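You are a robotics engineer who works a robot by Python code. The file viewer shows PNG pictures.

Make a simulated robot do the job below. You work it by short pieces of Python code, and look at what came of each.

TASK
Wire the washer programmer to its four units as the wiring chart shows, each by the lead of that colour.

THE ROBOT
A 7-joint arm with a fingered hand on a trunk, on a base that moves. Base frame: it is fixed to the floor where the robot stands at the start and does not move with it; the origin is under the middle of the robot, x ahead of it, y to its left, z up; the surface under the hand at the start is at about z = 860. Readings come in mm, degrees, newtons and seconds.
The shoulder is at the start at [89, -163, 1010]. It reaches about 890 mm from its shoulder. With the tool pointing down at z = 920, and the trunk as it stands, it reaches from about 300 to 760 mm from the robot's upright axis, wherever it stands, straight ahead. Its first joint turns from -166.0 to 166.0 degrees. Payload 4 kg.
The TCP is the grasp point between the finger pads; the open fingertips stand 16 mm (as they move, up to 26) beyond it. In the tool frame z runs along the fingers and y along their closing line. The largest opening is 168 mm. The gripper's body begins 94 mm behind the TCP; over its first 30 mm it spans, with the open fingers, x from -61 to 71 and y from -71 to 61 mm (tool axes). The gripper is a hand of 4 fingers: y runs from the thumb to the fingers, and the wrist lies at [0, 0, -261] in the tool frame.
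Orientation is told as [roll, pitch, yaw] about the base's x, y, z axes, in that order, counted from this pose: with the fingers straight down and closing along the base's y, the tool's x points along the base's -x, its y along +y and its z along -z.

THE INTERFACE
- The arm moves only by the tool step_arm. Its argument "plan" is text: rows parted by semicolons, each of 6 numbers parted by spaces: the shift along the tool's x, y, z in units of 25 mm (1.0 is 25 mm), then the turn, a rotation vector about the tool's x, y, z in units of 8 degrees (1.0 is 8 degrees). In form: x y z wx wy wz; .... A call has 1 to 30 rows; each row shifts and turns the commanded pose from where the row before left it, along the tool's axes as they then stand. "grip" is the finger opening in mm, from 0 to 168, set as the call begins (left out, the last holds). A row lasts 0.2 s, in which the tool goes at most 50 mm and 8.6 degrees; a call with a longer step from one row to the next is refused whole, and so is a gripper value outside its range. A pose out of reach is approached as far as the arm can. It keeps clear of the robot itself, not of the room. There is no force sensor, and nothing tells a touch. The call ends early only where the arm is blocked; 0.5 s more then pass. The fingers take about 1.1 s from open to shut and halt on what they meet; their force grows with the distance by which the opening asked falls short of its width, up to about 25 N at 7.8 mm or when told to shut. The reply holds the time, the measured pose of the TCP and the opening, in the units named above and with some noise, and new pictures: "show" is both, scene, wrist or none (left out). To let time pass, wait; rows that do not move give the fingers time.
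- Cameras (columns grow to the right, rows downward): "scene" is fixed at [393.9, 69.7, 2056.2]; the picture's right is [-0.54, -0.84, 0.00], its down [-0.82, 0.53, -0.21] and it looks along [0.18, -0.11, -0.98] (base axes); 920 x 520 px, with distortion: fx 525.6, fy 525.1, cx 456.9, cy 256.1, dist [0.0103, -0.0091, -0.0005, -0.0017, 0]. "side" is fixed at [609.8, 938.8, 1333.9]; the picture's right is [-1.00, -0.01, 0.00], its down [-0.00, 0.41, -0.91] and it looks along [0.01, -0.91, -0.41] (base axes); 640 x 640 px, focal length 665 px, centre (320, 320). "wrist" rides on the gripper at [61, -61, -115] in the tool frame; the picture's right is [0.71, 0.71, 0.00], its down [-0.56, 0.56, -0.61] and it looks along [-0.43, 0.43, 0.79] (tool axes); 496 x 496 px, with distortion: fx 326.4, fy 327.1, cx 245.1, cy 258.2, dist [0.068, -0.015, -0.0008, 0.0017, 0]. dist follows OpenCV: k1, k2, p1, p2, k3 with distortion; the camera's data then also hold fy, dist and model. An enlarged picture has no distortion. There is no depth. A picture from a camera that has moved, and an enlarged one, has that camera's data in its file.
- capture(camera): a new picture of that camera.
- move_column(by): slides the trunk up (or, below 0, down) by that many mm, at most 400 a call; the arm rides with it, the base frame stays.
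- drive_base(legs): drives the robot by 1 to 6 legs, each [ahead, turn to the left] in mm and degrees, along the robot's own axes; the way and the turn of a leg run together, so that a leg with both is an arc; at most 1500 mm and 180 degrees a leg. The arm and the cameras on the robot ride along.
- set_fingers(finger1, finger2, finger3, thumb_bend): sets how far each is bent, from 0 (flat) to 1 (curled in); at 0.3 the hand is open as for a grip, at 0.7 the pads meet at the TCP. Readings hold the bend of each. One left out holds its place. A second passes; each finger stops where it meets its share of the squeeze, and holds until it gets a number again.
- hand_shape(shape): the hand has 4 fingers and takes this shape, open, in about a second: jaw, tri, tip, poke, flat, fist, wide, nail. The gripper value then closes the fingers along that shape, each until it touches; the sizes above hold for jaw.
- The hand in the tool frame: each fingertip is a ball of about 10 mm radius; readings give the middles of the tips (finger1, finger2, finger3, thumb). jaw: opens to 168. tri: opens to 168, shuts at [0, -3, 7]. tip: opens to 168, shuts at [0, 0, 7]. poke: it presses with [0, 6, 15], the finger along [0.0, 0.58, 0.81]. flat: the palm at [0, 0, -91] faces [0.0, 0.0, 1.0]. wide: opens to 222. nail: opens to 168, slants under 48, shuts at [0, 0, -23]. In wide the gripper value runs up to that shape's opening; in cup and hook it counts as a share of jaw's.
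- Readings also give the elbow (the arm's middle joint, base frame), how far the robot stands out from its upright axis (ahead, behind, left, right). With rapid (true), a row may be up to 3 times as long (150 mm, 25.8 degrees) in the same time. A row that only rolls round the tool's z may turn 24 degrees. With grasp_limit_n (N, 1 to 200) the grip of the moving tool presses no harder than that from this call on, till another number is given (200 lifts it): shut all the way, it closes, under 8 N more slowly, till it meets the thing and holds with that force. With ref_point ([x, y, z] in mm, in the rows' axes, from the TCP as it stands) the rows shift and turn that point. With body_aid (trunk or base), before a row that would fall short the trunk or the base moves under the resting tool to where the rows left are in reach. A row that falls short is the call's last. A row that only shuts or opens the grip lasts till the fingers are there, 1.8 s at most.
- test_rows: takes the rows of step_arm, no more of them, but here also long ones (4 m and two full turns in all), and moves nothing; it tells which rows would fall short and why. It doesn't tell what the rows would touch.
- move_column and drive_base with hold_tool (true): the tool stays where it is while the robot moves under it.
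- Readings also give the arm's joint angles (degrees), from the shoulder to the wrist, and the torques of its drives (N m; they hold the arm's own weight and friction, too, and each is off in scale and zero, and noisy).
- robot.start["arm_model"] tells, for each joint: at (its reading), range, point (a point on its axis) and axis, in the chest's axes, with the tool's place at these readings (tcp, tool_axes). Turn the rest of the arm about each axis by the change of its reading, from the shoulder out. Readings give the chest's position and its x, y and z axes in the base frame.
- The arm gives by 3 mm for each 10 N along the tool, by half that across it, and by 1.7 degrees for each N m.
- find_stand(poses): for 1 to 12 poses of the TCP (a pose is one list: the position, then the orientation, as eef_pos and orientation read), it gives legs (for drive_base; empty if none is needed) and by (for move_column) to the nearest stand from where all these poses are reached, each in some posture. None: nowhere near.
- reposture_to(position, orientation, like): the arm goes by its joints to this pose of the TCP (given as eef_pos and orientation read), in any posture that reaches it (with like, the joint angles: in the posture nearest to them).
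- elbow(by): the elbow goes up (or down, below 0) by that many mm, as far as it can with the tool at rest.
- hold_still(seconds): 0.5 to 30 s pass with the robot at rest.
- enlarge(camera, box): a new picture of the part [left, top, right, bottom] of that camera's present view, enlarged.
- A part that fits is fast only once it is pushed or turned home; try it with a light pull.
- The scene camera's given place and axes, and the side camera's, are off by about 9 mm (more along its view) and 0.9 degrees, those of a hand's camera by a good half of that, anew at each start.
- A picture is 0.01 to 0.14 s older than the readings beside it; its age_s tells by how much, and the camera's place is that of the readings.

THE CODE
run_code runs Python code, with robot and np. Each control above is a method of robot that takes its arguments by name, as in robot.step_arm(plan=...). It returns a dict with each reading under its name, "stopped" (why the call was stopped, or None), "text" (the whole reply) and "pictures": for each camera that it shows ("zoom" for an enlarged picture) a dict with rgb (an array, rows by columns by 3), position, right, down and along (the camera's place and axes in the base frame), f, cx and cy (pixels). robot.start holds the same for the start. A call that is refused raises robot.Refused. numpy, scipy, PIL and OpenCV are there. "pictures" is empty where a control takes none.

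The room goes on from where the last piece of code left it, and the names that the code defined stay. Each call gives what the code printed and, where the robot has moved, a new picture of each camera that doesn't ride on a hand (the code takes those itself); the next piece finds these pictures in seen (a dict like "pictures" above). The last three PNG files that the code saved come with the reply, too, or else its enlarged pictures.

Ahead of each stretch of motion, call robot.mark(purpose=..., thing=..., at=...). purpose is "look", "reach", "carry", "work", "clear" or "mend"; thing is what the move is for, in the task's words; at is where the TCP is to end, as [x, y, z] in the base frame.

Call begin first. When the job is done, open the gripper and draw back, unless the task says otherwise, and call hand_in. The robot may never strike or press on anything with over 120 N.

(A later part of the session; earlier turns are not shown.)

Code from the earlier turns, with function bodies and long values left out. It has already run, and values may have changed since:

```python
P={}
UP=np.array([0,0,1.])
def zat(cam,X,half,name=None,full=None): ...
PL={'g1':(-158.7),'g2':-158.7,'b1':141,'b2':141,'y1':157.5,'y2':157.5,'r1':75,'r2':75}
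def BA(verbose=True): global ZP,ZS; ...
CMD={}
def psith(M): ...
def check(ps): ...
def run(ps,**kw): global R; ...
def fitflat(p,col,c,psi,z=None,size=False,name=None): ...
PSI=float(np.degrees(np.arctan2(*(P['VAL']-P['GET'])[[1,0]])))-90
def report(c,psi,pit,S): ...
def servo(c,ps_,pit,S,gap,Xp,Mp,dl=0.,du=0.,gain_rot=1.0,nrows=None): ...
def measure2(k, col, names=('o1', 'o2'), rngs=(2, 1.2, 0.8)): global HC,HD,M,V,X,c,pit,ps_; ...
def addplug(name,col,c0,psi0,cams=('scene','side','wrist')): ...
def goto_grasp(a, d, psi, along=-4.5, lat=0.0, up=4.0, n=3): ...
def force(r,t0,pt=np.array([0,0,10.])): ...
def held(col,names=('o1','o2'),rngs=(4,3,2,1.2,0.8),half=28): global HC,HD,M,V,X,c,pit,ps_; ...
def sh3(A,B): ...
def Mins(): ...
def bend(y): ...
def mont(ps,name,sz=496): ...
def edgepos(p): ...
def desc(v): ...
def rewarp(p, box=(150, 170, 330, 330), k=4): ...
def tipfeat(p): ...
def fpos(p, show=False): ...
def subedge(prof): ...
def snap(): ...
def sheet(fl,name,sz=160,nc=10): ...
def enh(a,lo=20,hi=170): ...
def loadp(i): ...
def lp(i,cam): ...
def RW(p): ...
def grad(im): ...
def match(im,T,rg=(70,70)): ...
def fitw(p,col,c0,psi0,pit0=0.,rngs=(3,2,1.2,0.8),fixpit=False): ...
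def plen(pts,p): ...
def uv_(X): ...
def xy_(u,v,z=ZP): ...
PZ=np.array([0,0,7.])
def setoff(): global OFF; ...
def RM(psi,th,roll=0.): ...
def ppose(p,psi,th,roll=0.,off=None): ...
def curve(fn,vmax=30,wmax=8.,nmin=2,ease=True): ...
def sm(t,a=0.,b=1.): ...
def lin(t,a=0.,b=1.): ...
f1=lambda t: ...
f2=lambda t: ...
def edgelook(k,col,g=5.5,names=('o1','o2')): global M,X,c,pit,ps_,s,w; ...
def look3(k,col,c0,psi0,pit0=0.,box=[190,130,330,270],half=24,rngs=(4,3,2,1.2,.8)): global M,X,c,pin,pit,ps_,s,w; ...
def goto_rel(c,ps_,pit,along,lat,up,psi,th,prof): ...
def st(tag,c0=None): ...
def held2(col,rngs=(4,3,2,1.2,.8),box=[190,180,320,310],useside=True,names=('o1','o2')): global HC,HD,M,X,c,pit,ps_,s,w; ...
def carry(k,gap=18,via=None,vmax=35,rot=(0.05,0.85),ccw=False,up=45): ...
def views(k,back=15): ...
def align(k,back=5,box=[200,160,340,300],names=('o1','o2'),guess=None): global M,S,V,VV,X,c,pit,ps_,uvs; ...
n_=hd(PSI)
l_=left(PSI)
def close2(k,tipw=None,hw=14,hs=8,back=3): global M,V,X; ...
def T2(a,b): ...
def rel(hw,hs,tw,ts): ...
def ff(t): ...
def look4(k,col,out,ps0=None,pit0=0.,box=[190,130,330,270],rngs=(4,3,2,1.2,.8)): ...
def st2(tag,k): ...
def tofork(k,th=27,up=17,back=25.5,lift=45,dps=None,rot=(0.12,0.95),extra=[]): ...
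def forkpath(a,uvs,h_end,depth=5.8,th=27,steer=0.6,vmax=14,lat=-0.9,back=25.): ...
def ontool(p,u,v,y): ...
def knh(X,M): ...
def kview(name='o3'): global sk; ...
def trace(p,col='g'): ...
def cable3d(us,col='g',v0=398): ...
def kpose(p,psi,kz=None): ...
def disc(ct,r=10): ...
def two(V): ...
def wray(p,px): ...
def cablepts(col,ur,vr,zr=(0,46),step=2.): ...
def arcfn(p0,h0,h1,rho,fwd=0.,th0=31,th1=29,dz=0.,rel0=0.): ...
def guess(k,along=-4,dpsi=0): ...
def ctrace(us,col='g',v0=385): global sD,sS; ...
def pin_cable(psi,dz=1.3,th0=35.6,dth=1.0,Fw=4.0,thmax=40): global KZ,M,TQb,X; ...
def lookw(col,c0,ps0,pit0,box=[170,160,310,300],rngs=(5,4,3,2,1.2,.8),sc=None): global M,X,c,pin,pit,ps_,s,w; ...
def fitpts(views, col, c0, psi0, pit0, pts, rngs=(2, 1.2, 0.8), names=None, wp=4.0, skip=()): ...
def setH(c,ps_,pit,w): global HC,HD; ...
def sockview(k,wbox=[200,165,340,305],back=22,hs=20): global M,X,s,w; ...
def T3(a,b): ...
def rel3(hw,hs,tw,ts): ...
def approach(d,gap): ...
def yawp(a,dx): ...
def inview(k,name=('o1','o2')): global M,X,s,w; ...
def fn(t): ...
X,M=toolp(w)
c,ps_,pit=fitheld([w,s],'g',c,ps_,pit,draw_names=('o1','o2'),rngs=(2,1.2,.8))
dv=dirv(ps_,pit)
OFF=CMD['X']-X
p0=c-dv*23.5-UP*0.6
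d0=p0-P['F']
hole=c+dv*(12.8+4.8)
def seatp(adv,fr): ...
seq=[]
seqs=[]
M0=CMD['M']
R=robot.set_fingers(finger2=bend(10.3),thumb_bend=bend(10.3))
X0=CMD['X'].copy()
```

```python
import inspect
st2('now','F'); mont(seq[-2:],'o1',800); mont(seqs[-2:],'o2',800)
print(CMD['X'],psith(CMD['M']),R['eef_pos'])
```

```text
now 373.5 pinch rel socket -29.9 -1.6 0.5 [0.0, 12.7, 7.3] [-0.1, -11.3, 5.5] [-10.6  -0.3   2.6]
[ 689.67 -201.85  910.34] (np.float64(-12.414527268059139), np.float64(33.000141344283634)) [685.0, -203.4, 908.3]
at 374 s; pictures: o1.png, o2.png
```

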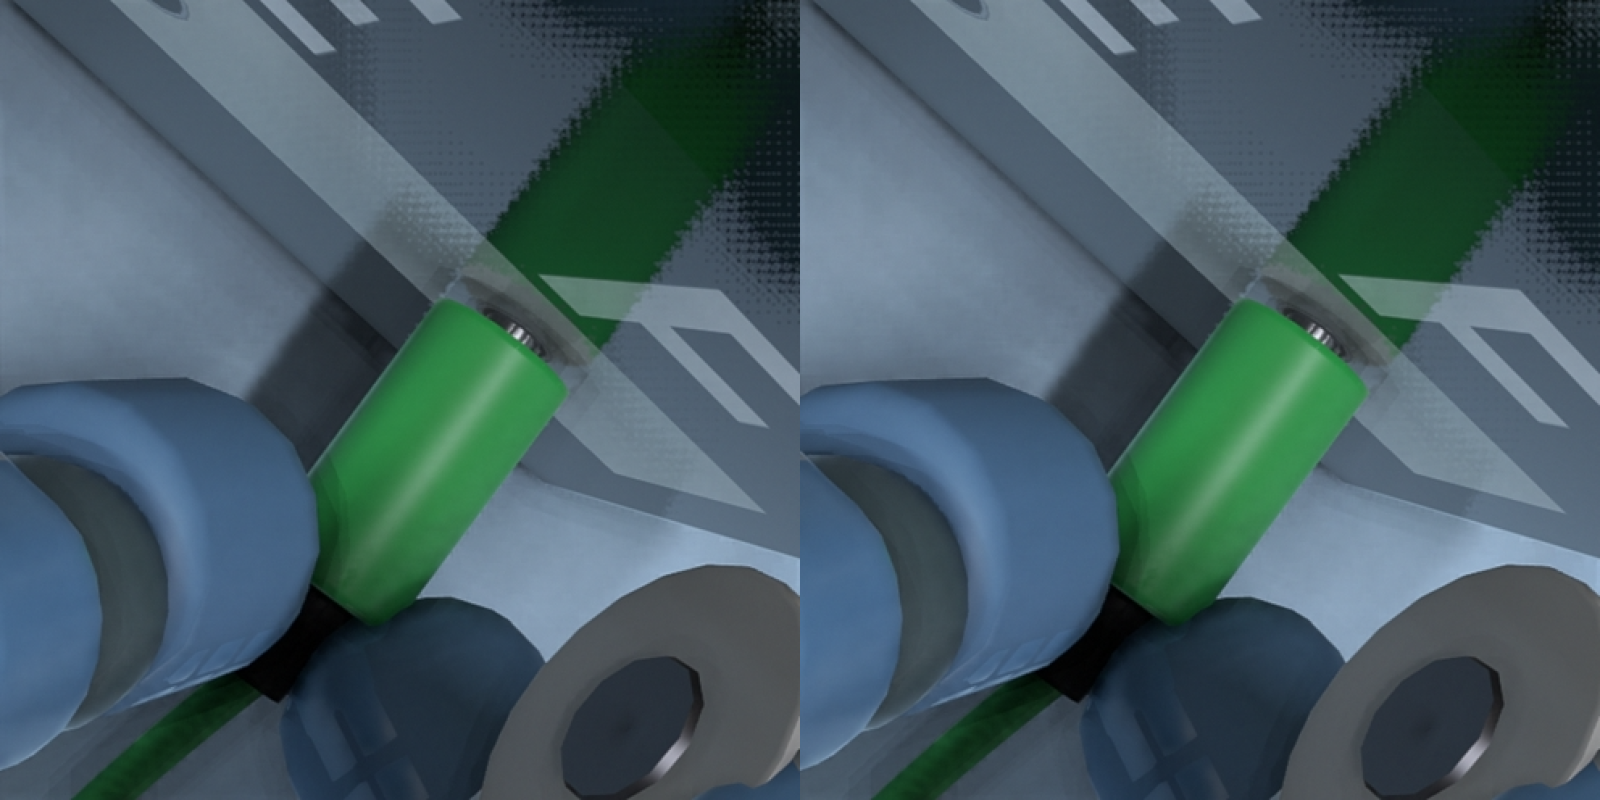

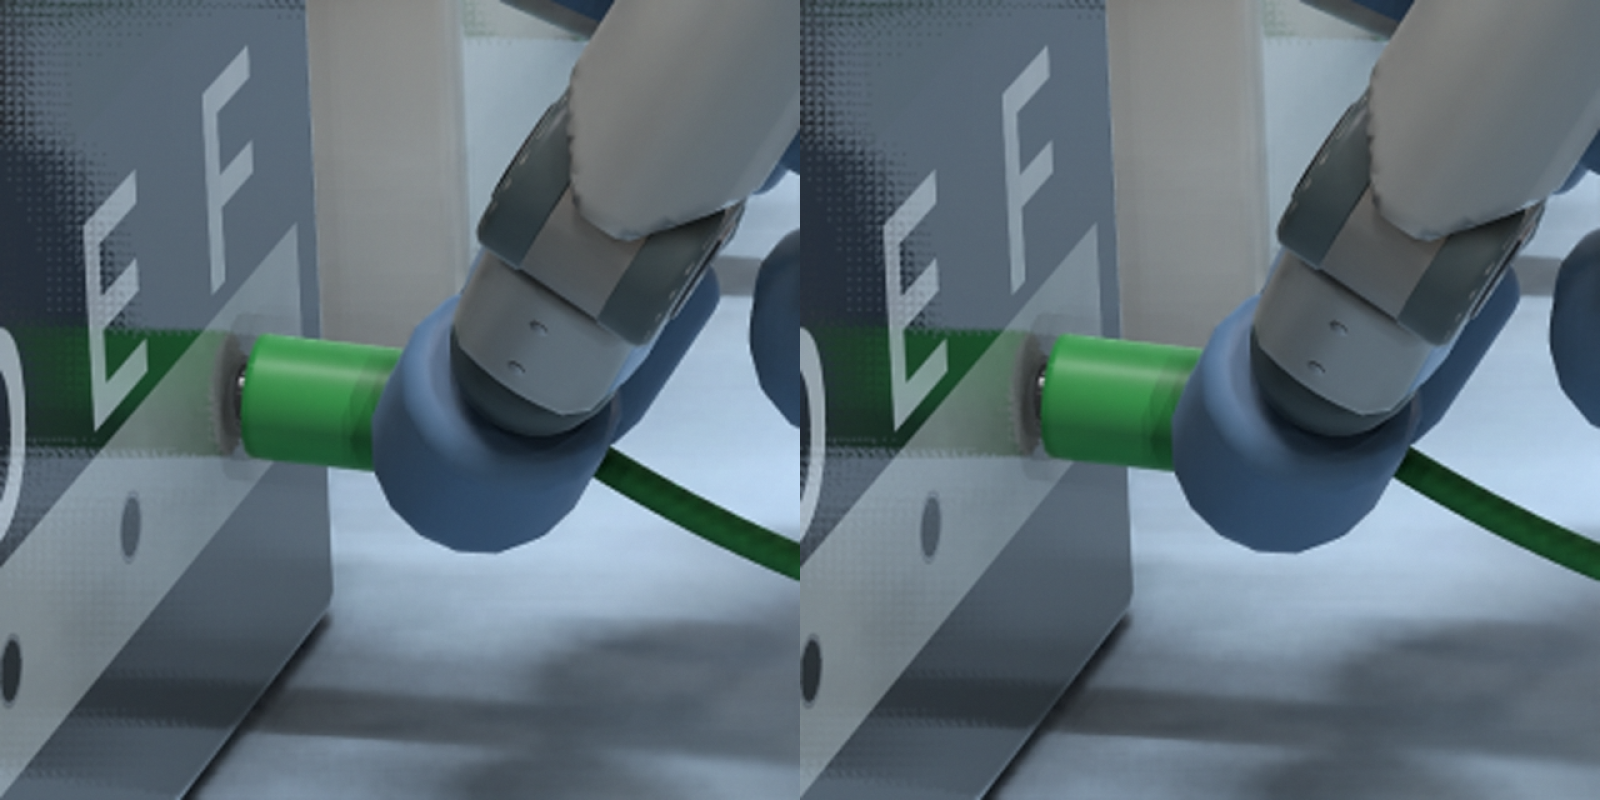

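```python
robot.mark(purpose='work',thing='green plug into programmer socket F',at=(CMD['X']+n_*4).round().tolist())
X0=CMD['X'].copy(); M0=CMD['M']
run([(X0+n_*2+UP*.4,M0),(X0+n_*4+UP*.8,M0)])
st2('push','F'); mont(seq[-2:],'o1',800); mont(seqs[-2:],'o2',800)
```

```text
t 374.3 pos [686.0, -204.9, 908.4] err [-7.58, -2.19, -2.74] [0.09, 0.8, -0.44] q [71.0, -69.6, 19.6, 119.2, 6.2, 9.5, 98.6] stopped None
push 374.3 pinch rel socket -29.8 -1.9 0.7 [0.4, 12.0, 6.8] [-0.1, -11.3, 5.5] [-15.3  -1.3   4.8]
at 374 s; pictures: scene, side, o1.png, o2.png
```

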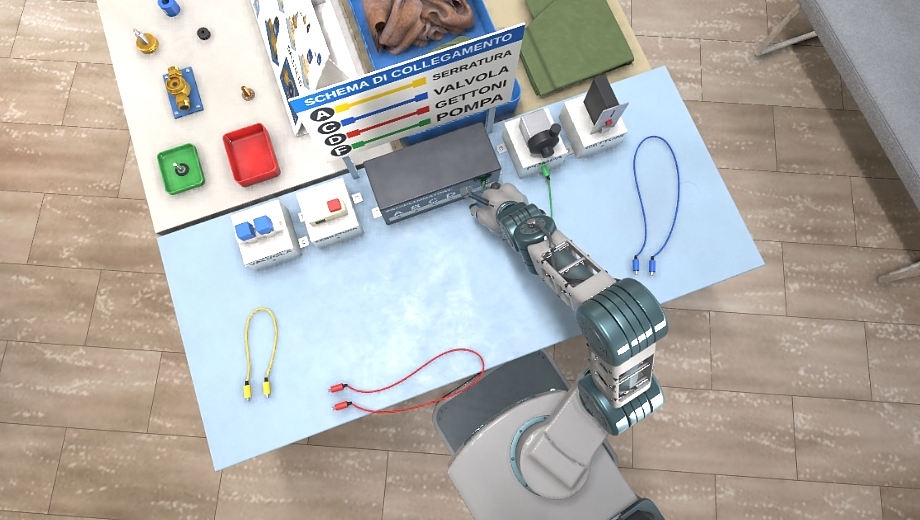

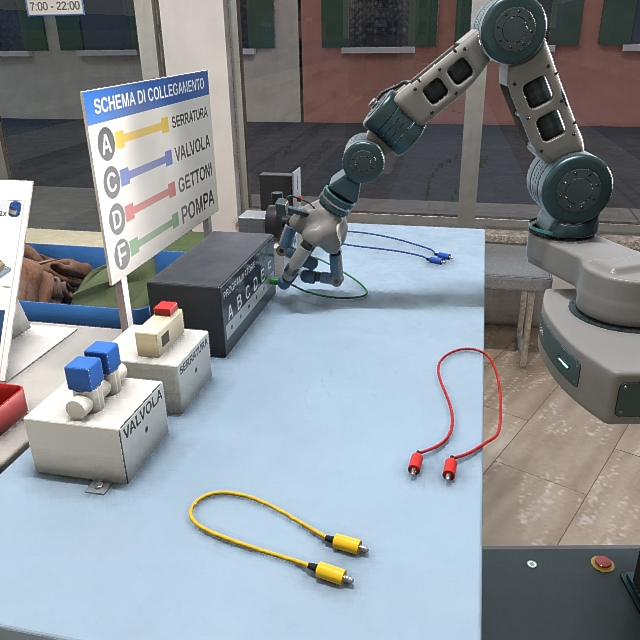

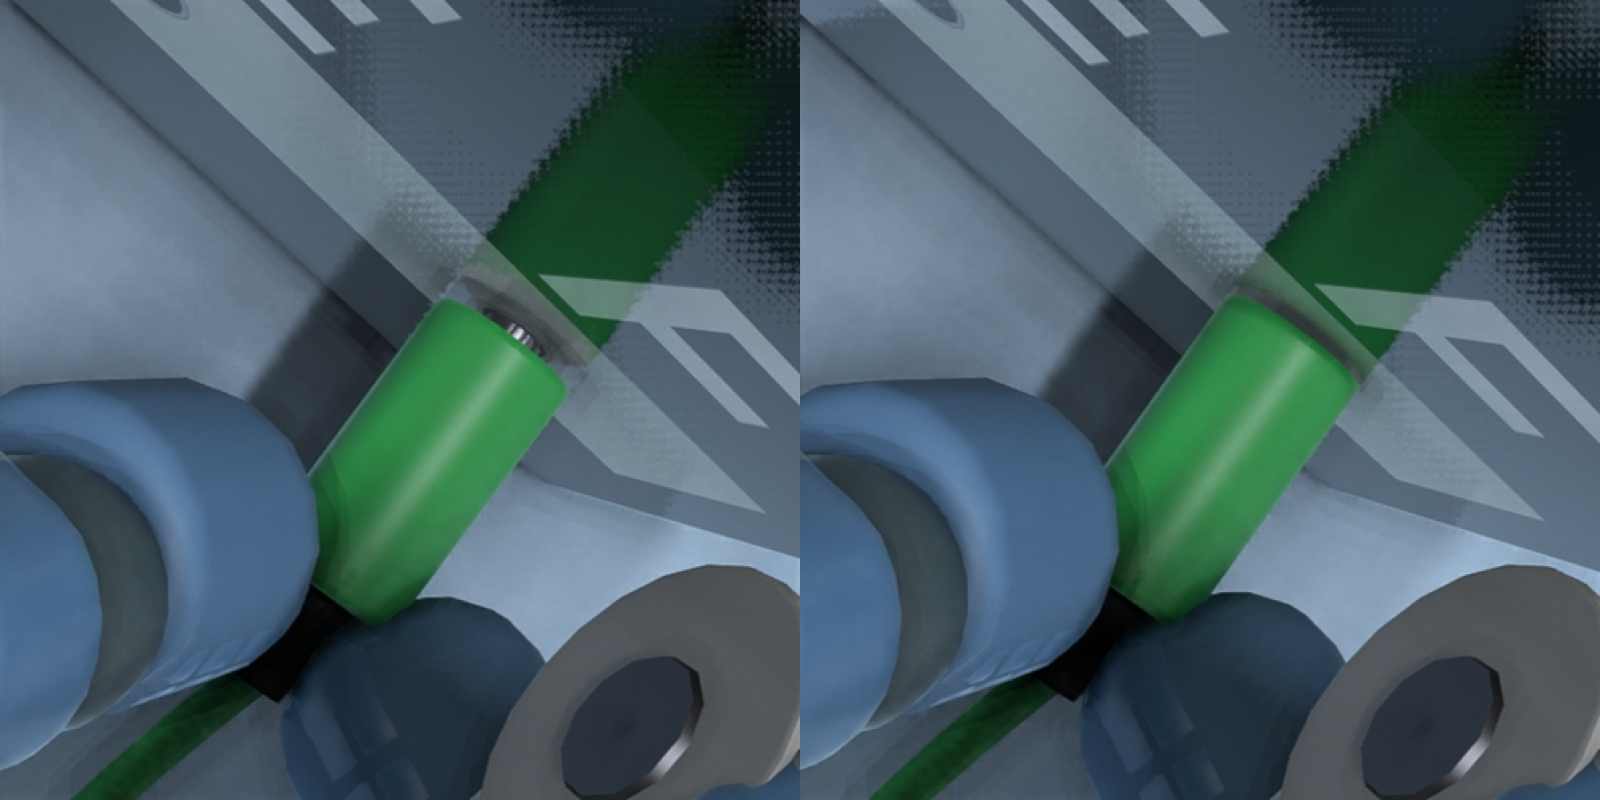

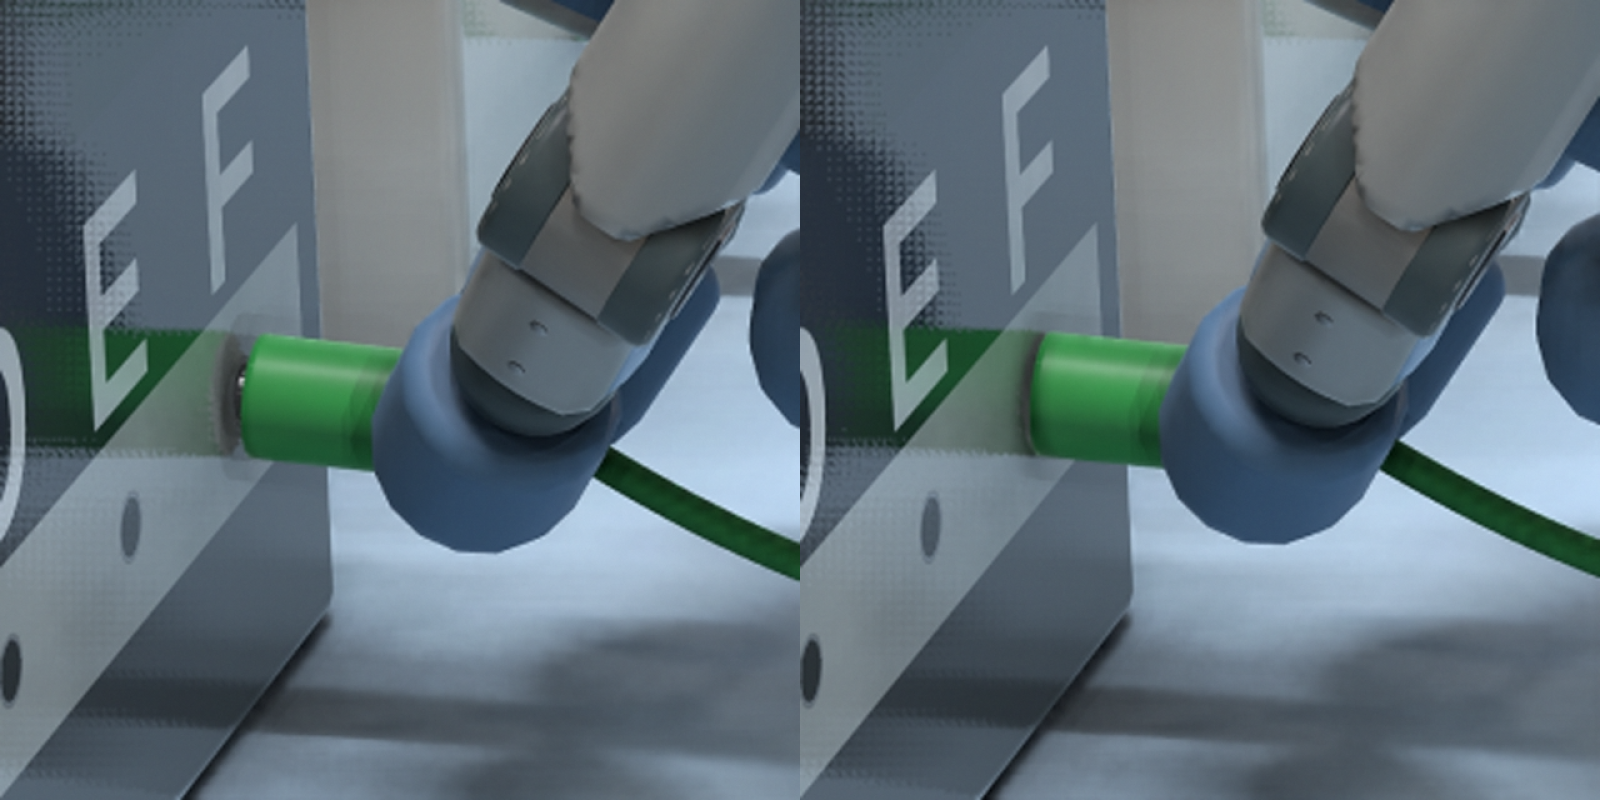

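```python
X0=CMD['X'].copy(); M0=CMD['M']
run([(X0+n_*1.7+UP*.5,M0),(X0+n_*3.4+UP*1.0,M0)])
st2('push','F'); mont(seq[-2:],'o1',800); mont(seqs[-2:],'o2',800)
```

```text
t 375.2 pos [695.7, -204.1, 911.5] err [-1.2, -0.66, -0.64] [0.09, 0.39, -0.19] q [70.5, -68.8, 20.2, 117.9, 5.9, 9.7, 98.2] stopped None
push 375.2 pinch rel socket -19.8 0.1 2.7 [-0.1, 15.1, 7.3] [0.5, -12.9, 8.6] [-0.9 -0.2 -0.5]
at 375 s; pictures: scene, side, o1.png, o2.png
```

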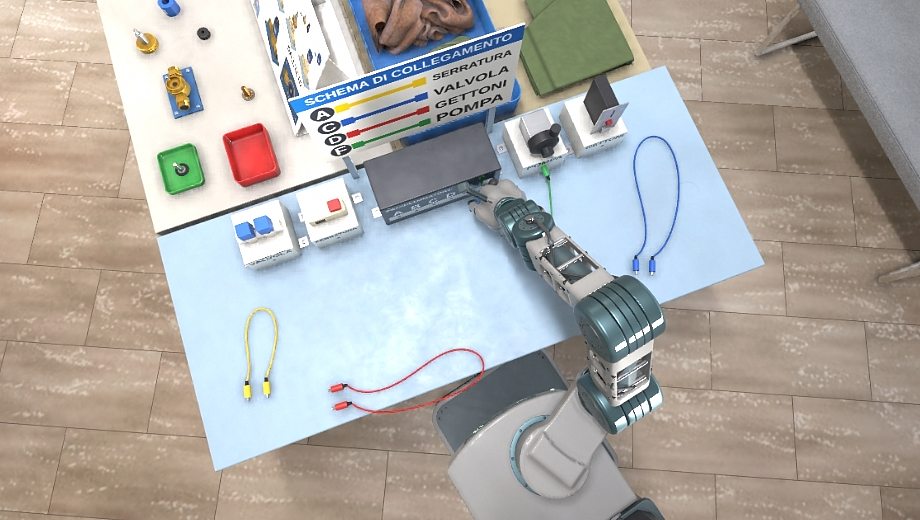

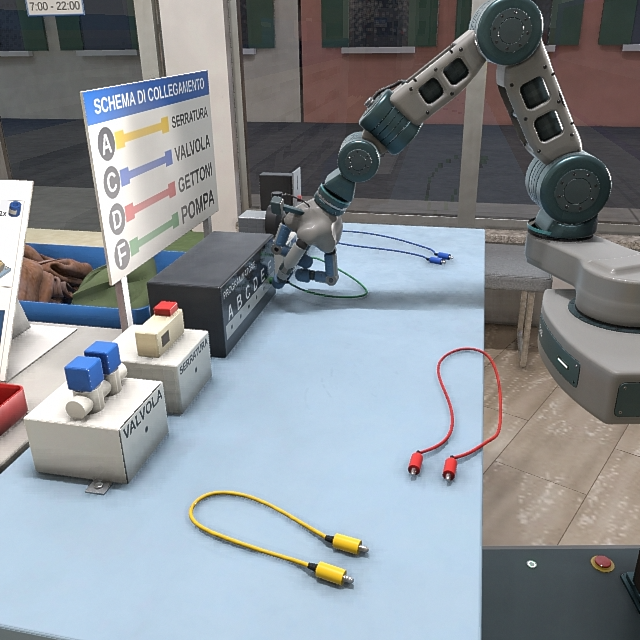

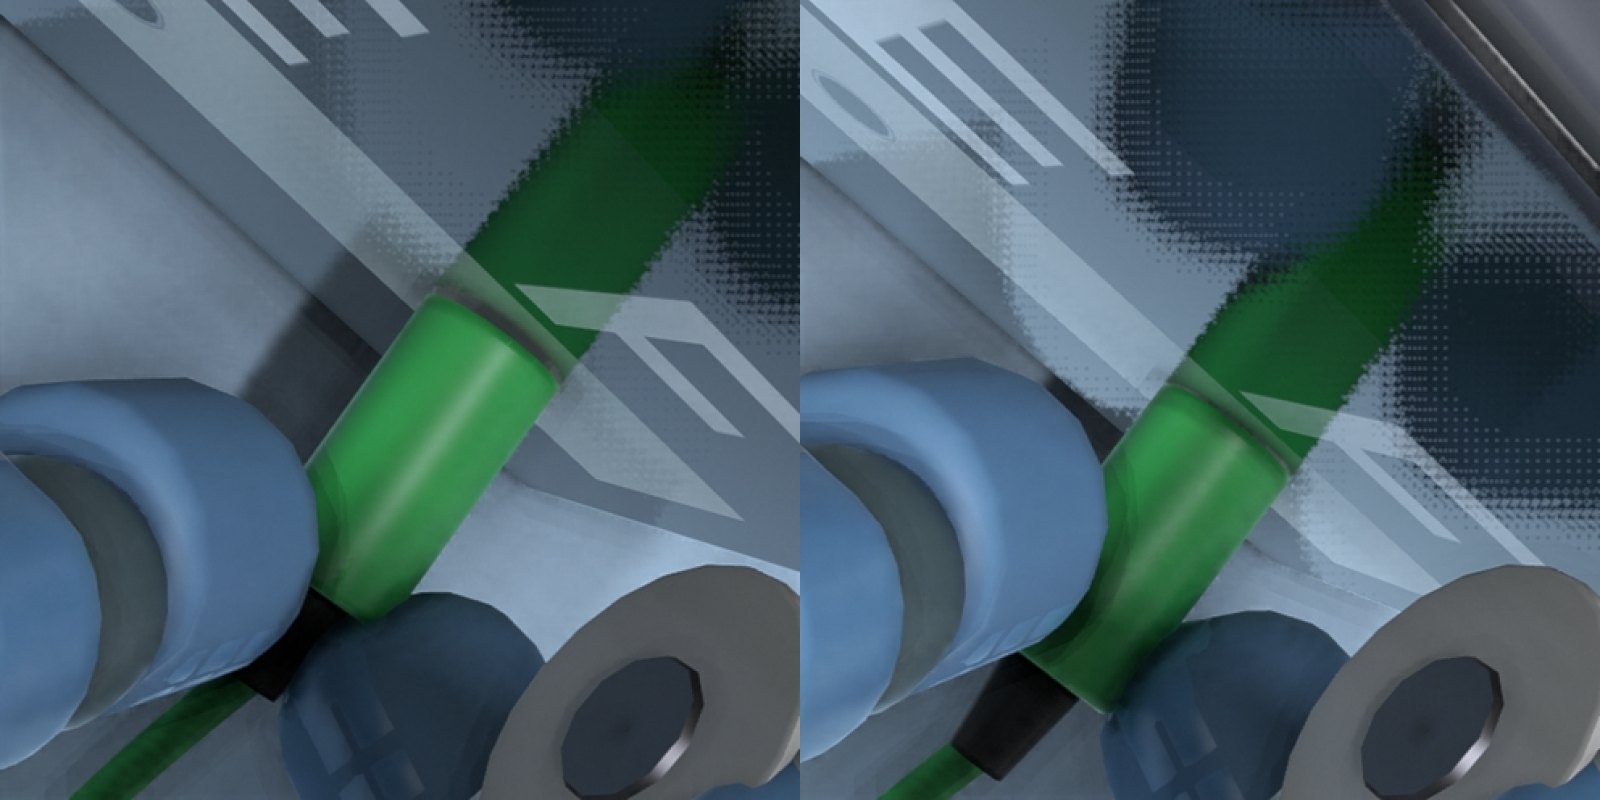

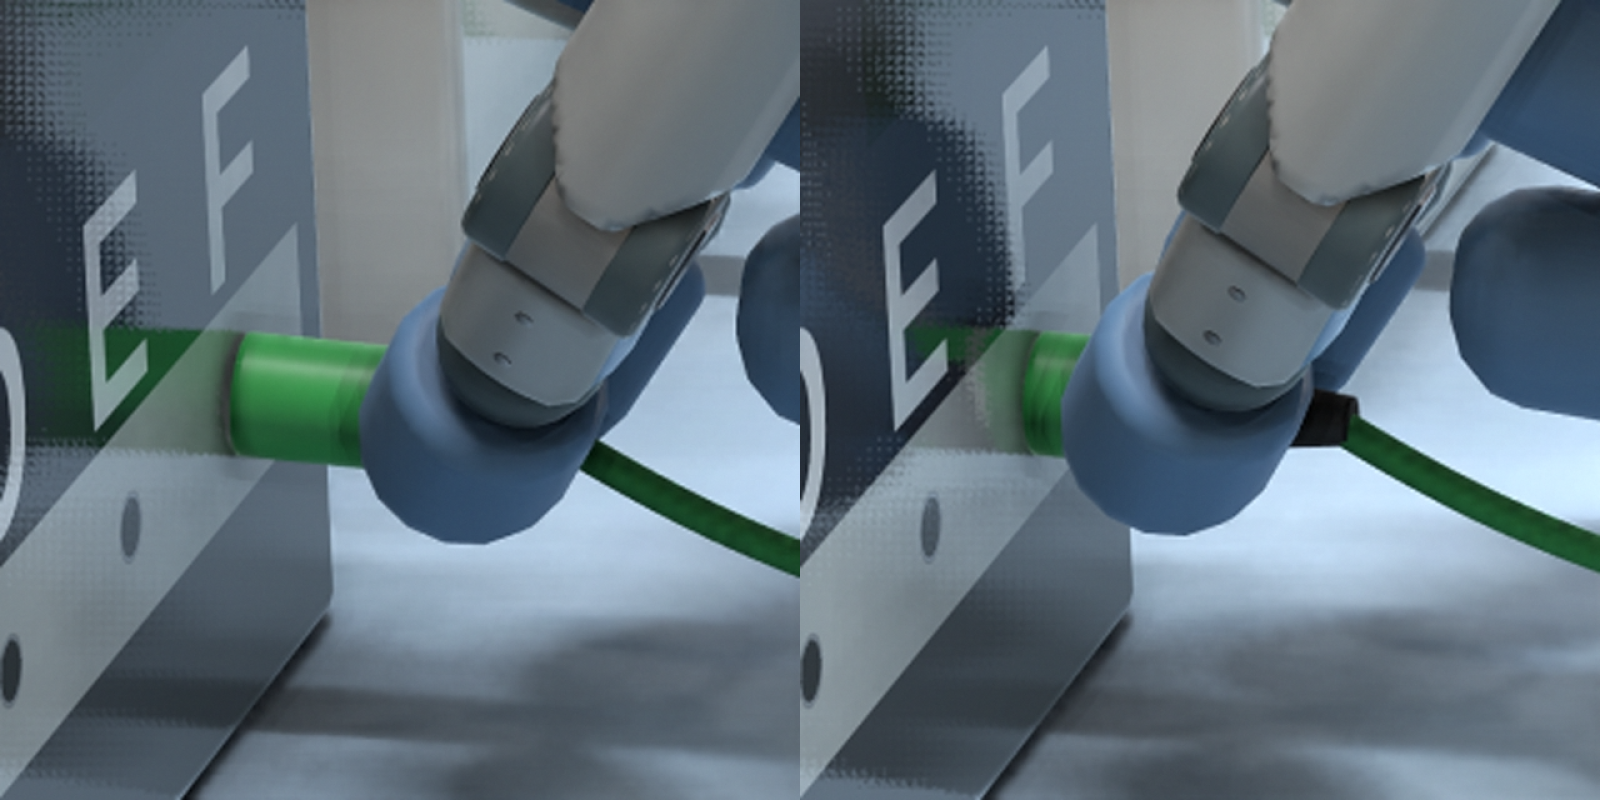

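```python
X0=CMD['X'].copy(); M0=CMD['M']
run([(X0-n_*2.5-UP*.5,M0),(X0-n_*5-UP*1.0,M0)])
st2('pull','F'); mont(seq[-2:],'o1',800); mont(seqs[-2:],'o2',800)
```

```text
t 376.2 pos [692.0, -203.3, 911.4] err [-0.01, -0.93, 0.26] [-0.04, -0.2, -0.19] q [70.8, -69.4, 19.7, 118.9, 6.2, 8.7, 98.5] stopped None
pull 376.2 pinch rel socket -22.1 0.0 2.9 [0.4, 14.1, 7.8] [-0.1, -11.1, 7.3] [ 6.  -0.8 -0.3]
at 376 s; pictures: scene, side, o1.png, o2.png
```

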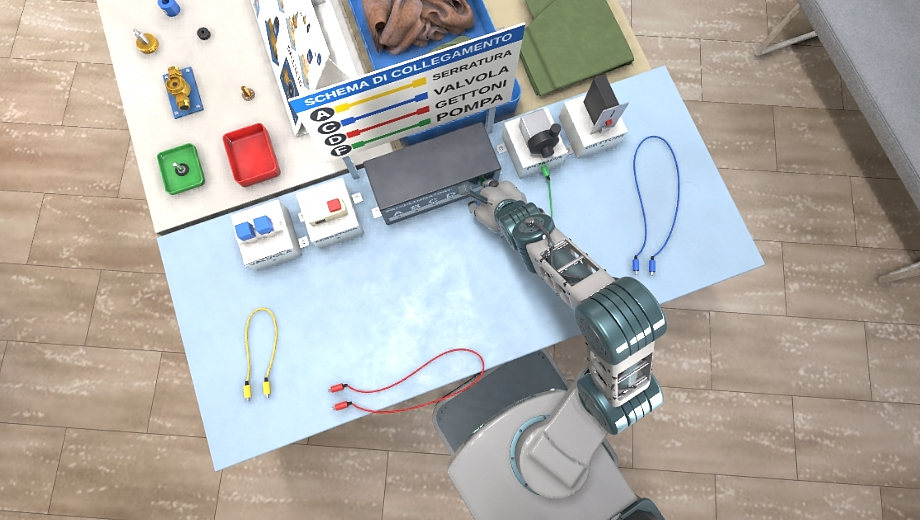

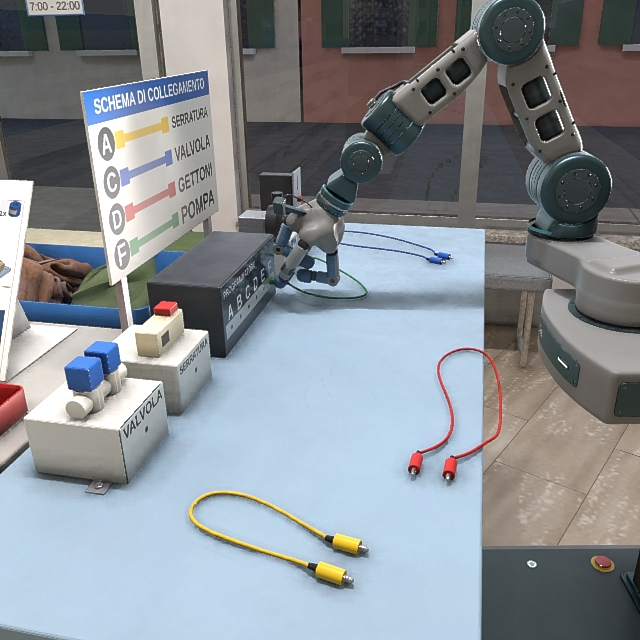

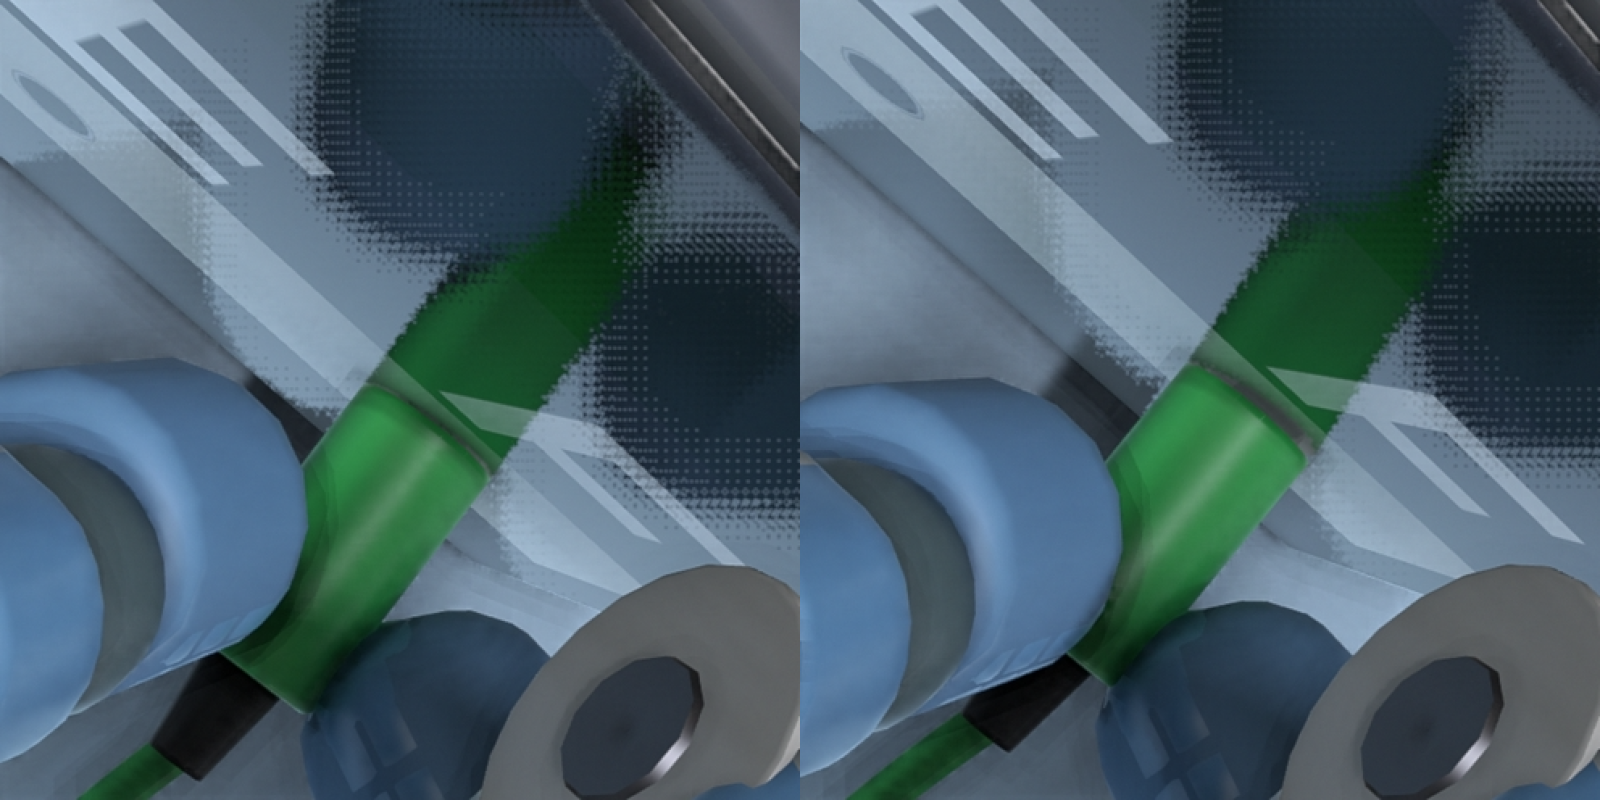

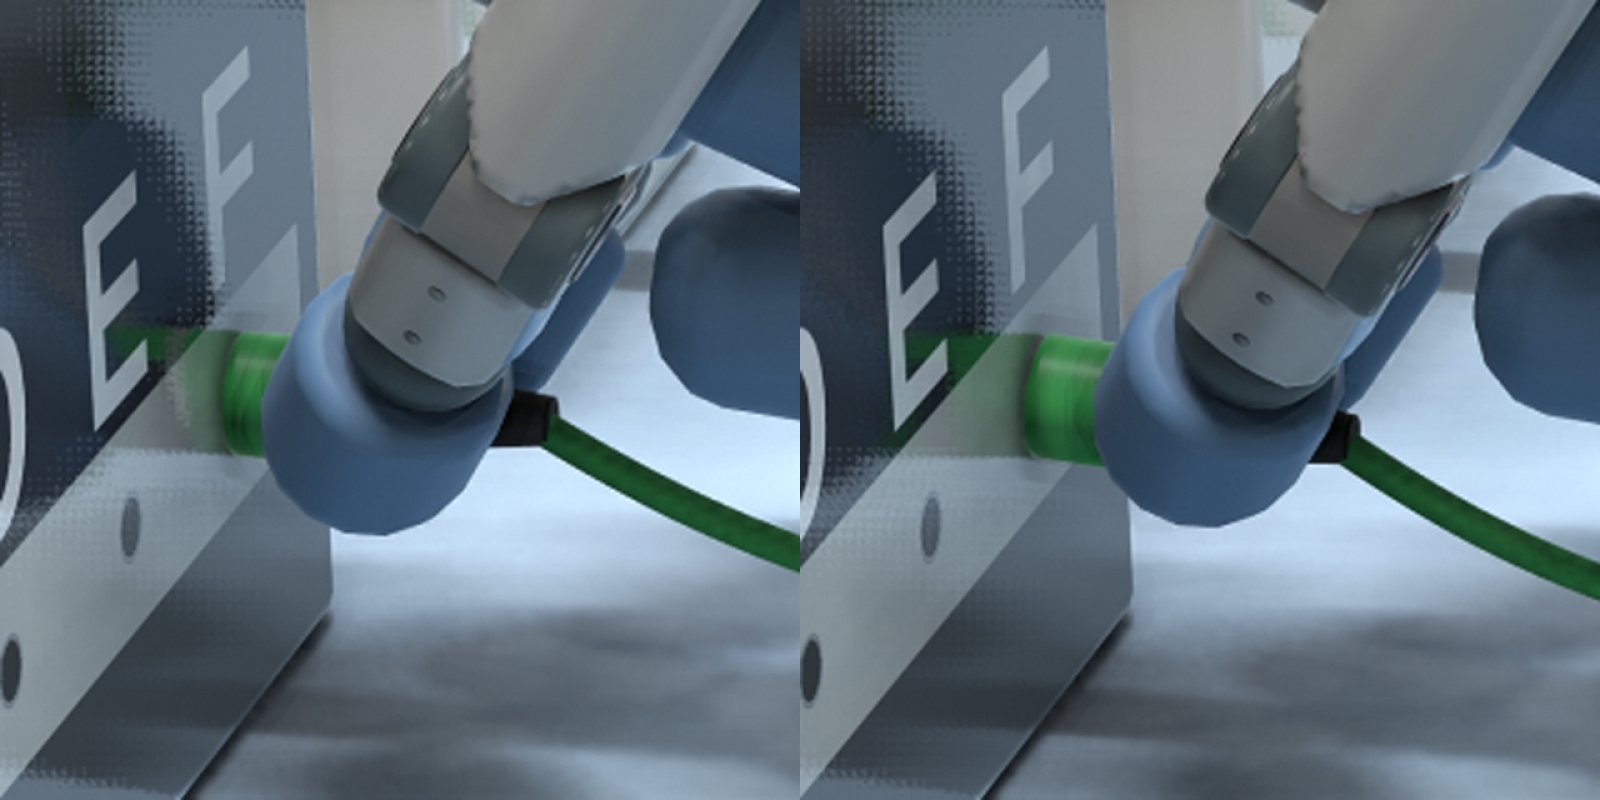

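```python
robot.mark(purpose='clear',thing='green plug in socket F',at=(CMD['X']-n_*40+UP*45).round().tolist())
R=robot.set_fingers(finger2=bend(20),thumb_bend=bend(19))
st2('open','F'); mont(seq[-3:],'o1',700); mont(seqs[-3:],'o2',700)
zb=zat('scene',xy_(170,270,870),70,'o3')
print(P['b1'],PL['b1'],P['b2'],PL['b2'])
```

```text
open 377.1 pinch rel socket -23.2 0.9 0.8 [0.4, 19.8, 7.3] [0.2, -19.5, 7.1] [ 1.3  0.8 -1.3]
[ 385.65 -405.6   869.36] 142.2 [ 361.03 -437.48  869.24] 142.1
at 377 s; pictures: scene, side, o3.png
```

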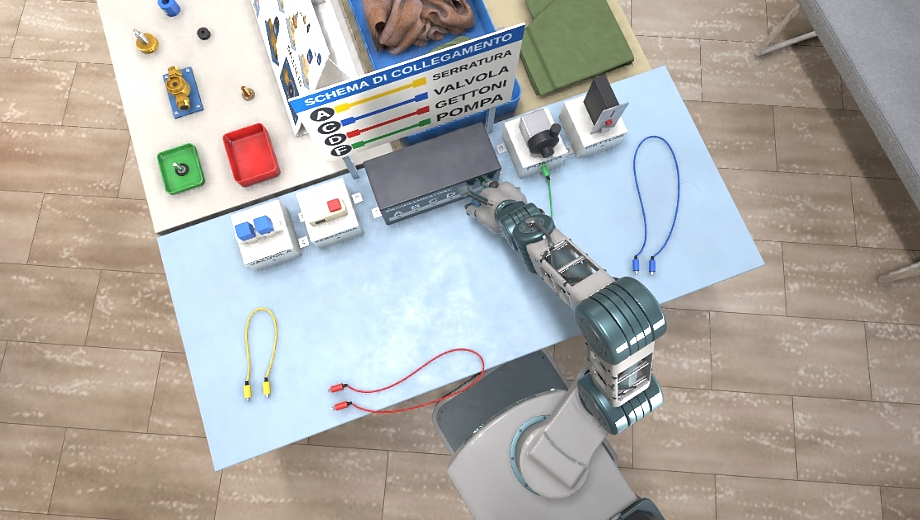

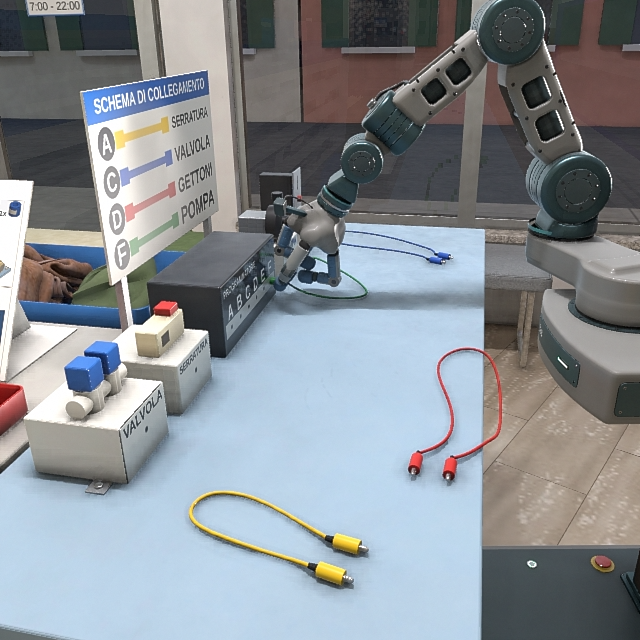

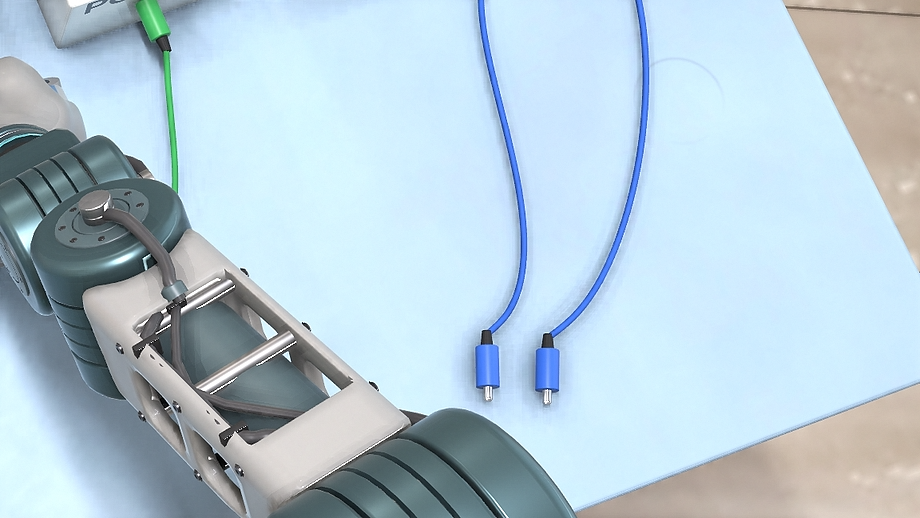

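```python
mont([seq[-3],seq[-1]],'o1',800); mont([seqs[-3],seqs[-1]],'o2',800)
zb['cam']='scene'
for k in('b1','b2'):
    a=fitflat(zb,'b',P[k],PL[k]); print(k,a)
```

```text
b1 (array([ 383.02, -407.57,  869.27]), np.float64(144.39665523199344), array([ 6.75, 25.6 ]), 89, 0.12757774326959115)
b2 (array([ 361.16, -437.47,  869.27]), np.float64(142.0412236371707), array([ 6.75, 25.6 ]), 89, 0.07341413226307379)
at 377 s; pictures: o1.png, o2.png
```

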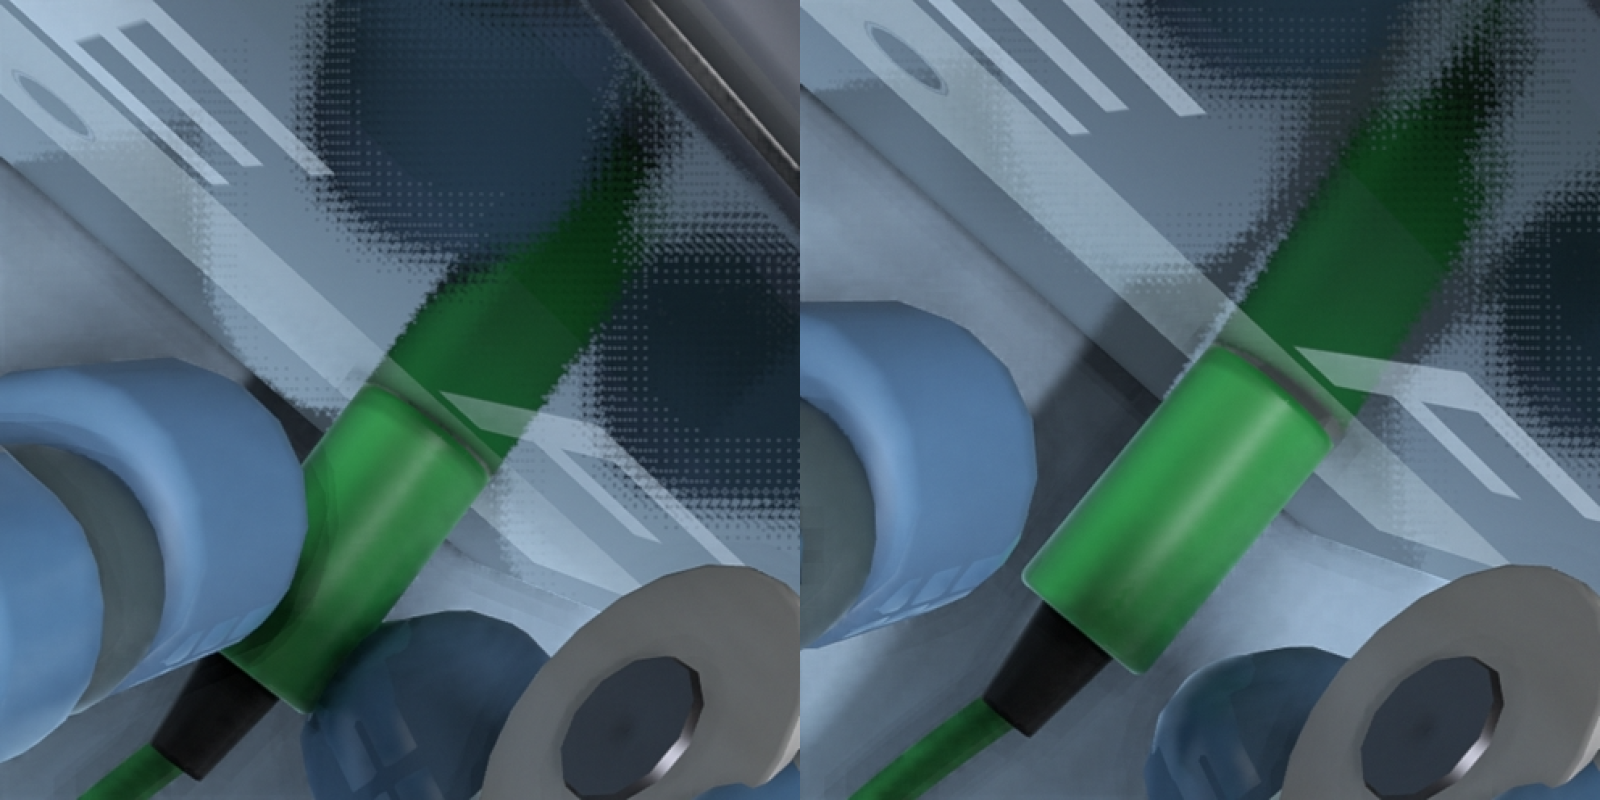

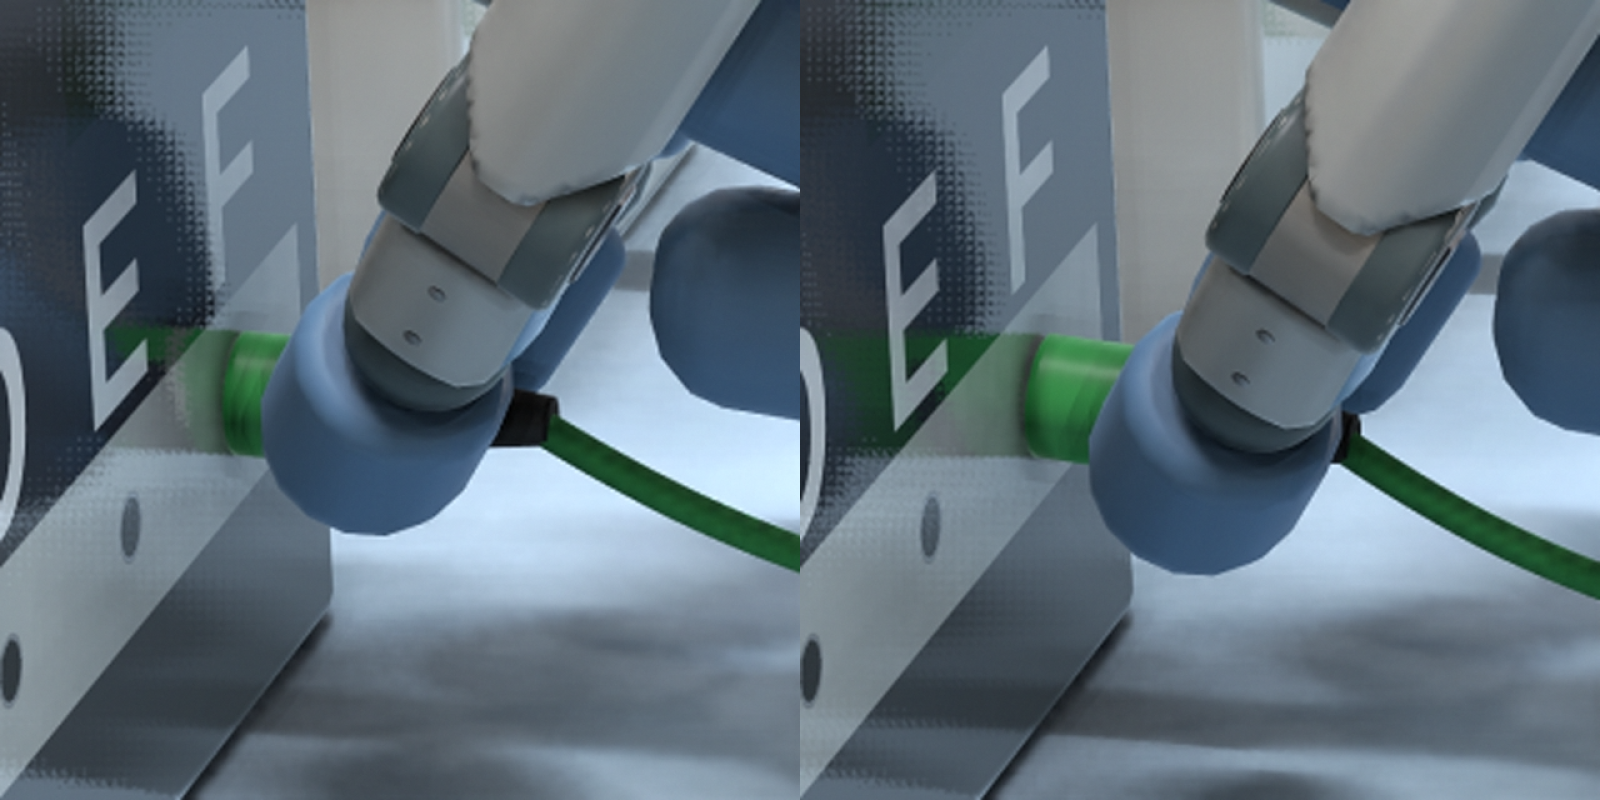

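```python
P['b1']=np.array([383.0,-407.6,ZP]); PL['b1']=144.4; P['b2']=np.array([361.2,-437.5,ZP]); PL['b2']=142.0
print(uv_(P['b1']),uv_(P['b2']))
ps=tofork('b1',th=29,up=17)
print(len(ps)); print(check(ps))
for X_,M_ in ps[::2]:
    print((X_+M_@PZ).round(0),np.round(psith(M_)),knh(X_,M_).round(0),np.round(uv_(knh(X_,M_))))
```

```text
[101.25 282.51] [ 86.41 248.62]
21
every row is in reach
fingertips at the last pose, as now bent (base frame): [[445.0, -451.0, 926.0], [415.0, -406.0, 885.0], [433.0, -443.0, 900.0], [392.0, -438.0, 885.0]]
[ 687. -203.  922.] [-12.  33.] [ 595. -182.  918.] [260. 548.]
[ 672. -205.  932.] [ 4. 33.] [ 578. -211.  929.] [250. 517.]
[ 651. -213.  938.] [20. 32.] [ 563. -245.  935.] [242. 480.]
[ 624. -228.  941.] [36. 32.] [ 549. -284.  939.] [236. 439.]
[ 591. -251.  941.] [53. 31.] [ 535. -325.  940.] [232. 396.]
[ 554. -280.  939.] [69. 31.] [ 521. -367.  939.] [227. 352.]
[ 515. -313.  935.] [85. 31.] [ 508. -407.  935.] [223. 310.]
[ 477. -349.  928.] [102.  30.] [ 496. -440.  929.] [219. 275.]
[ 443. -382.  918.] [118.  30.] [ 487. -464.  920.] [215. 250.]
[ 418. -408.  905.] [135.  29.] [ 483. -475.  908.] [213. 239.]
[ 405. -421.  885.] [144.  29.] [ 481. -476.  888.] [212. 237.]
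at 377 s; pictures: scene, side
```

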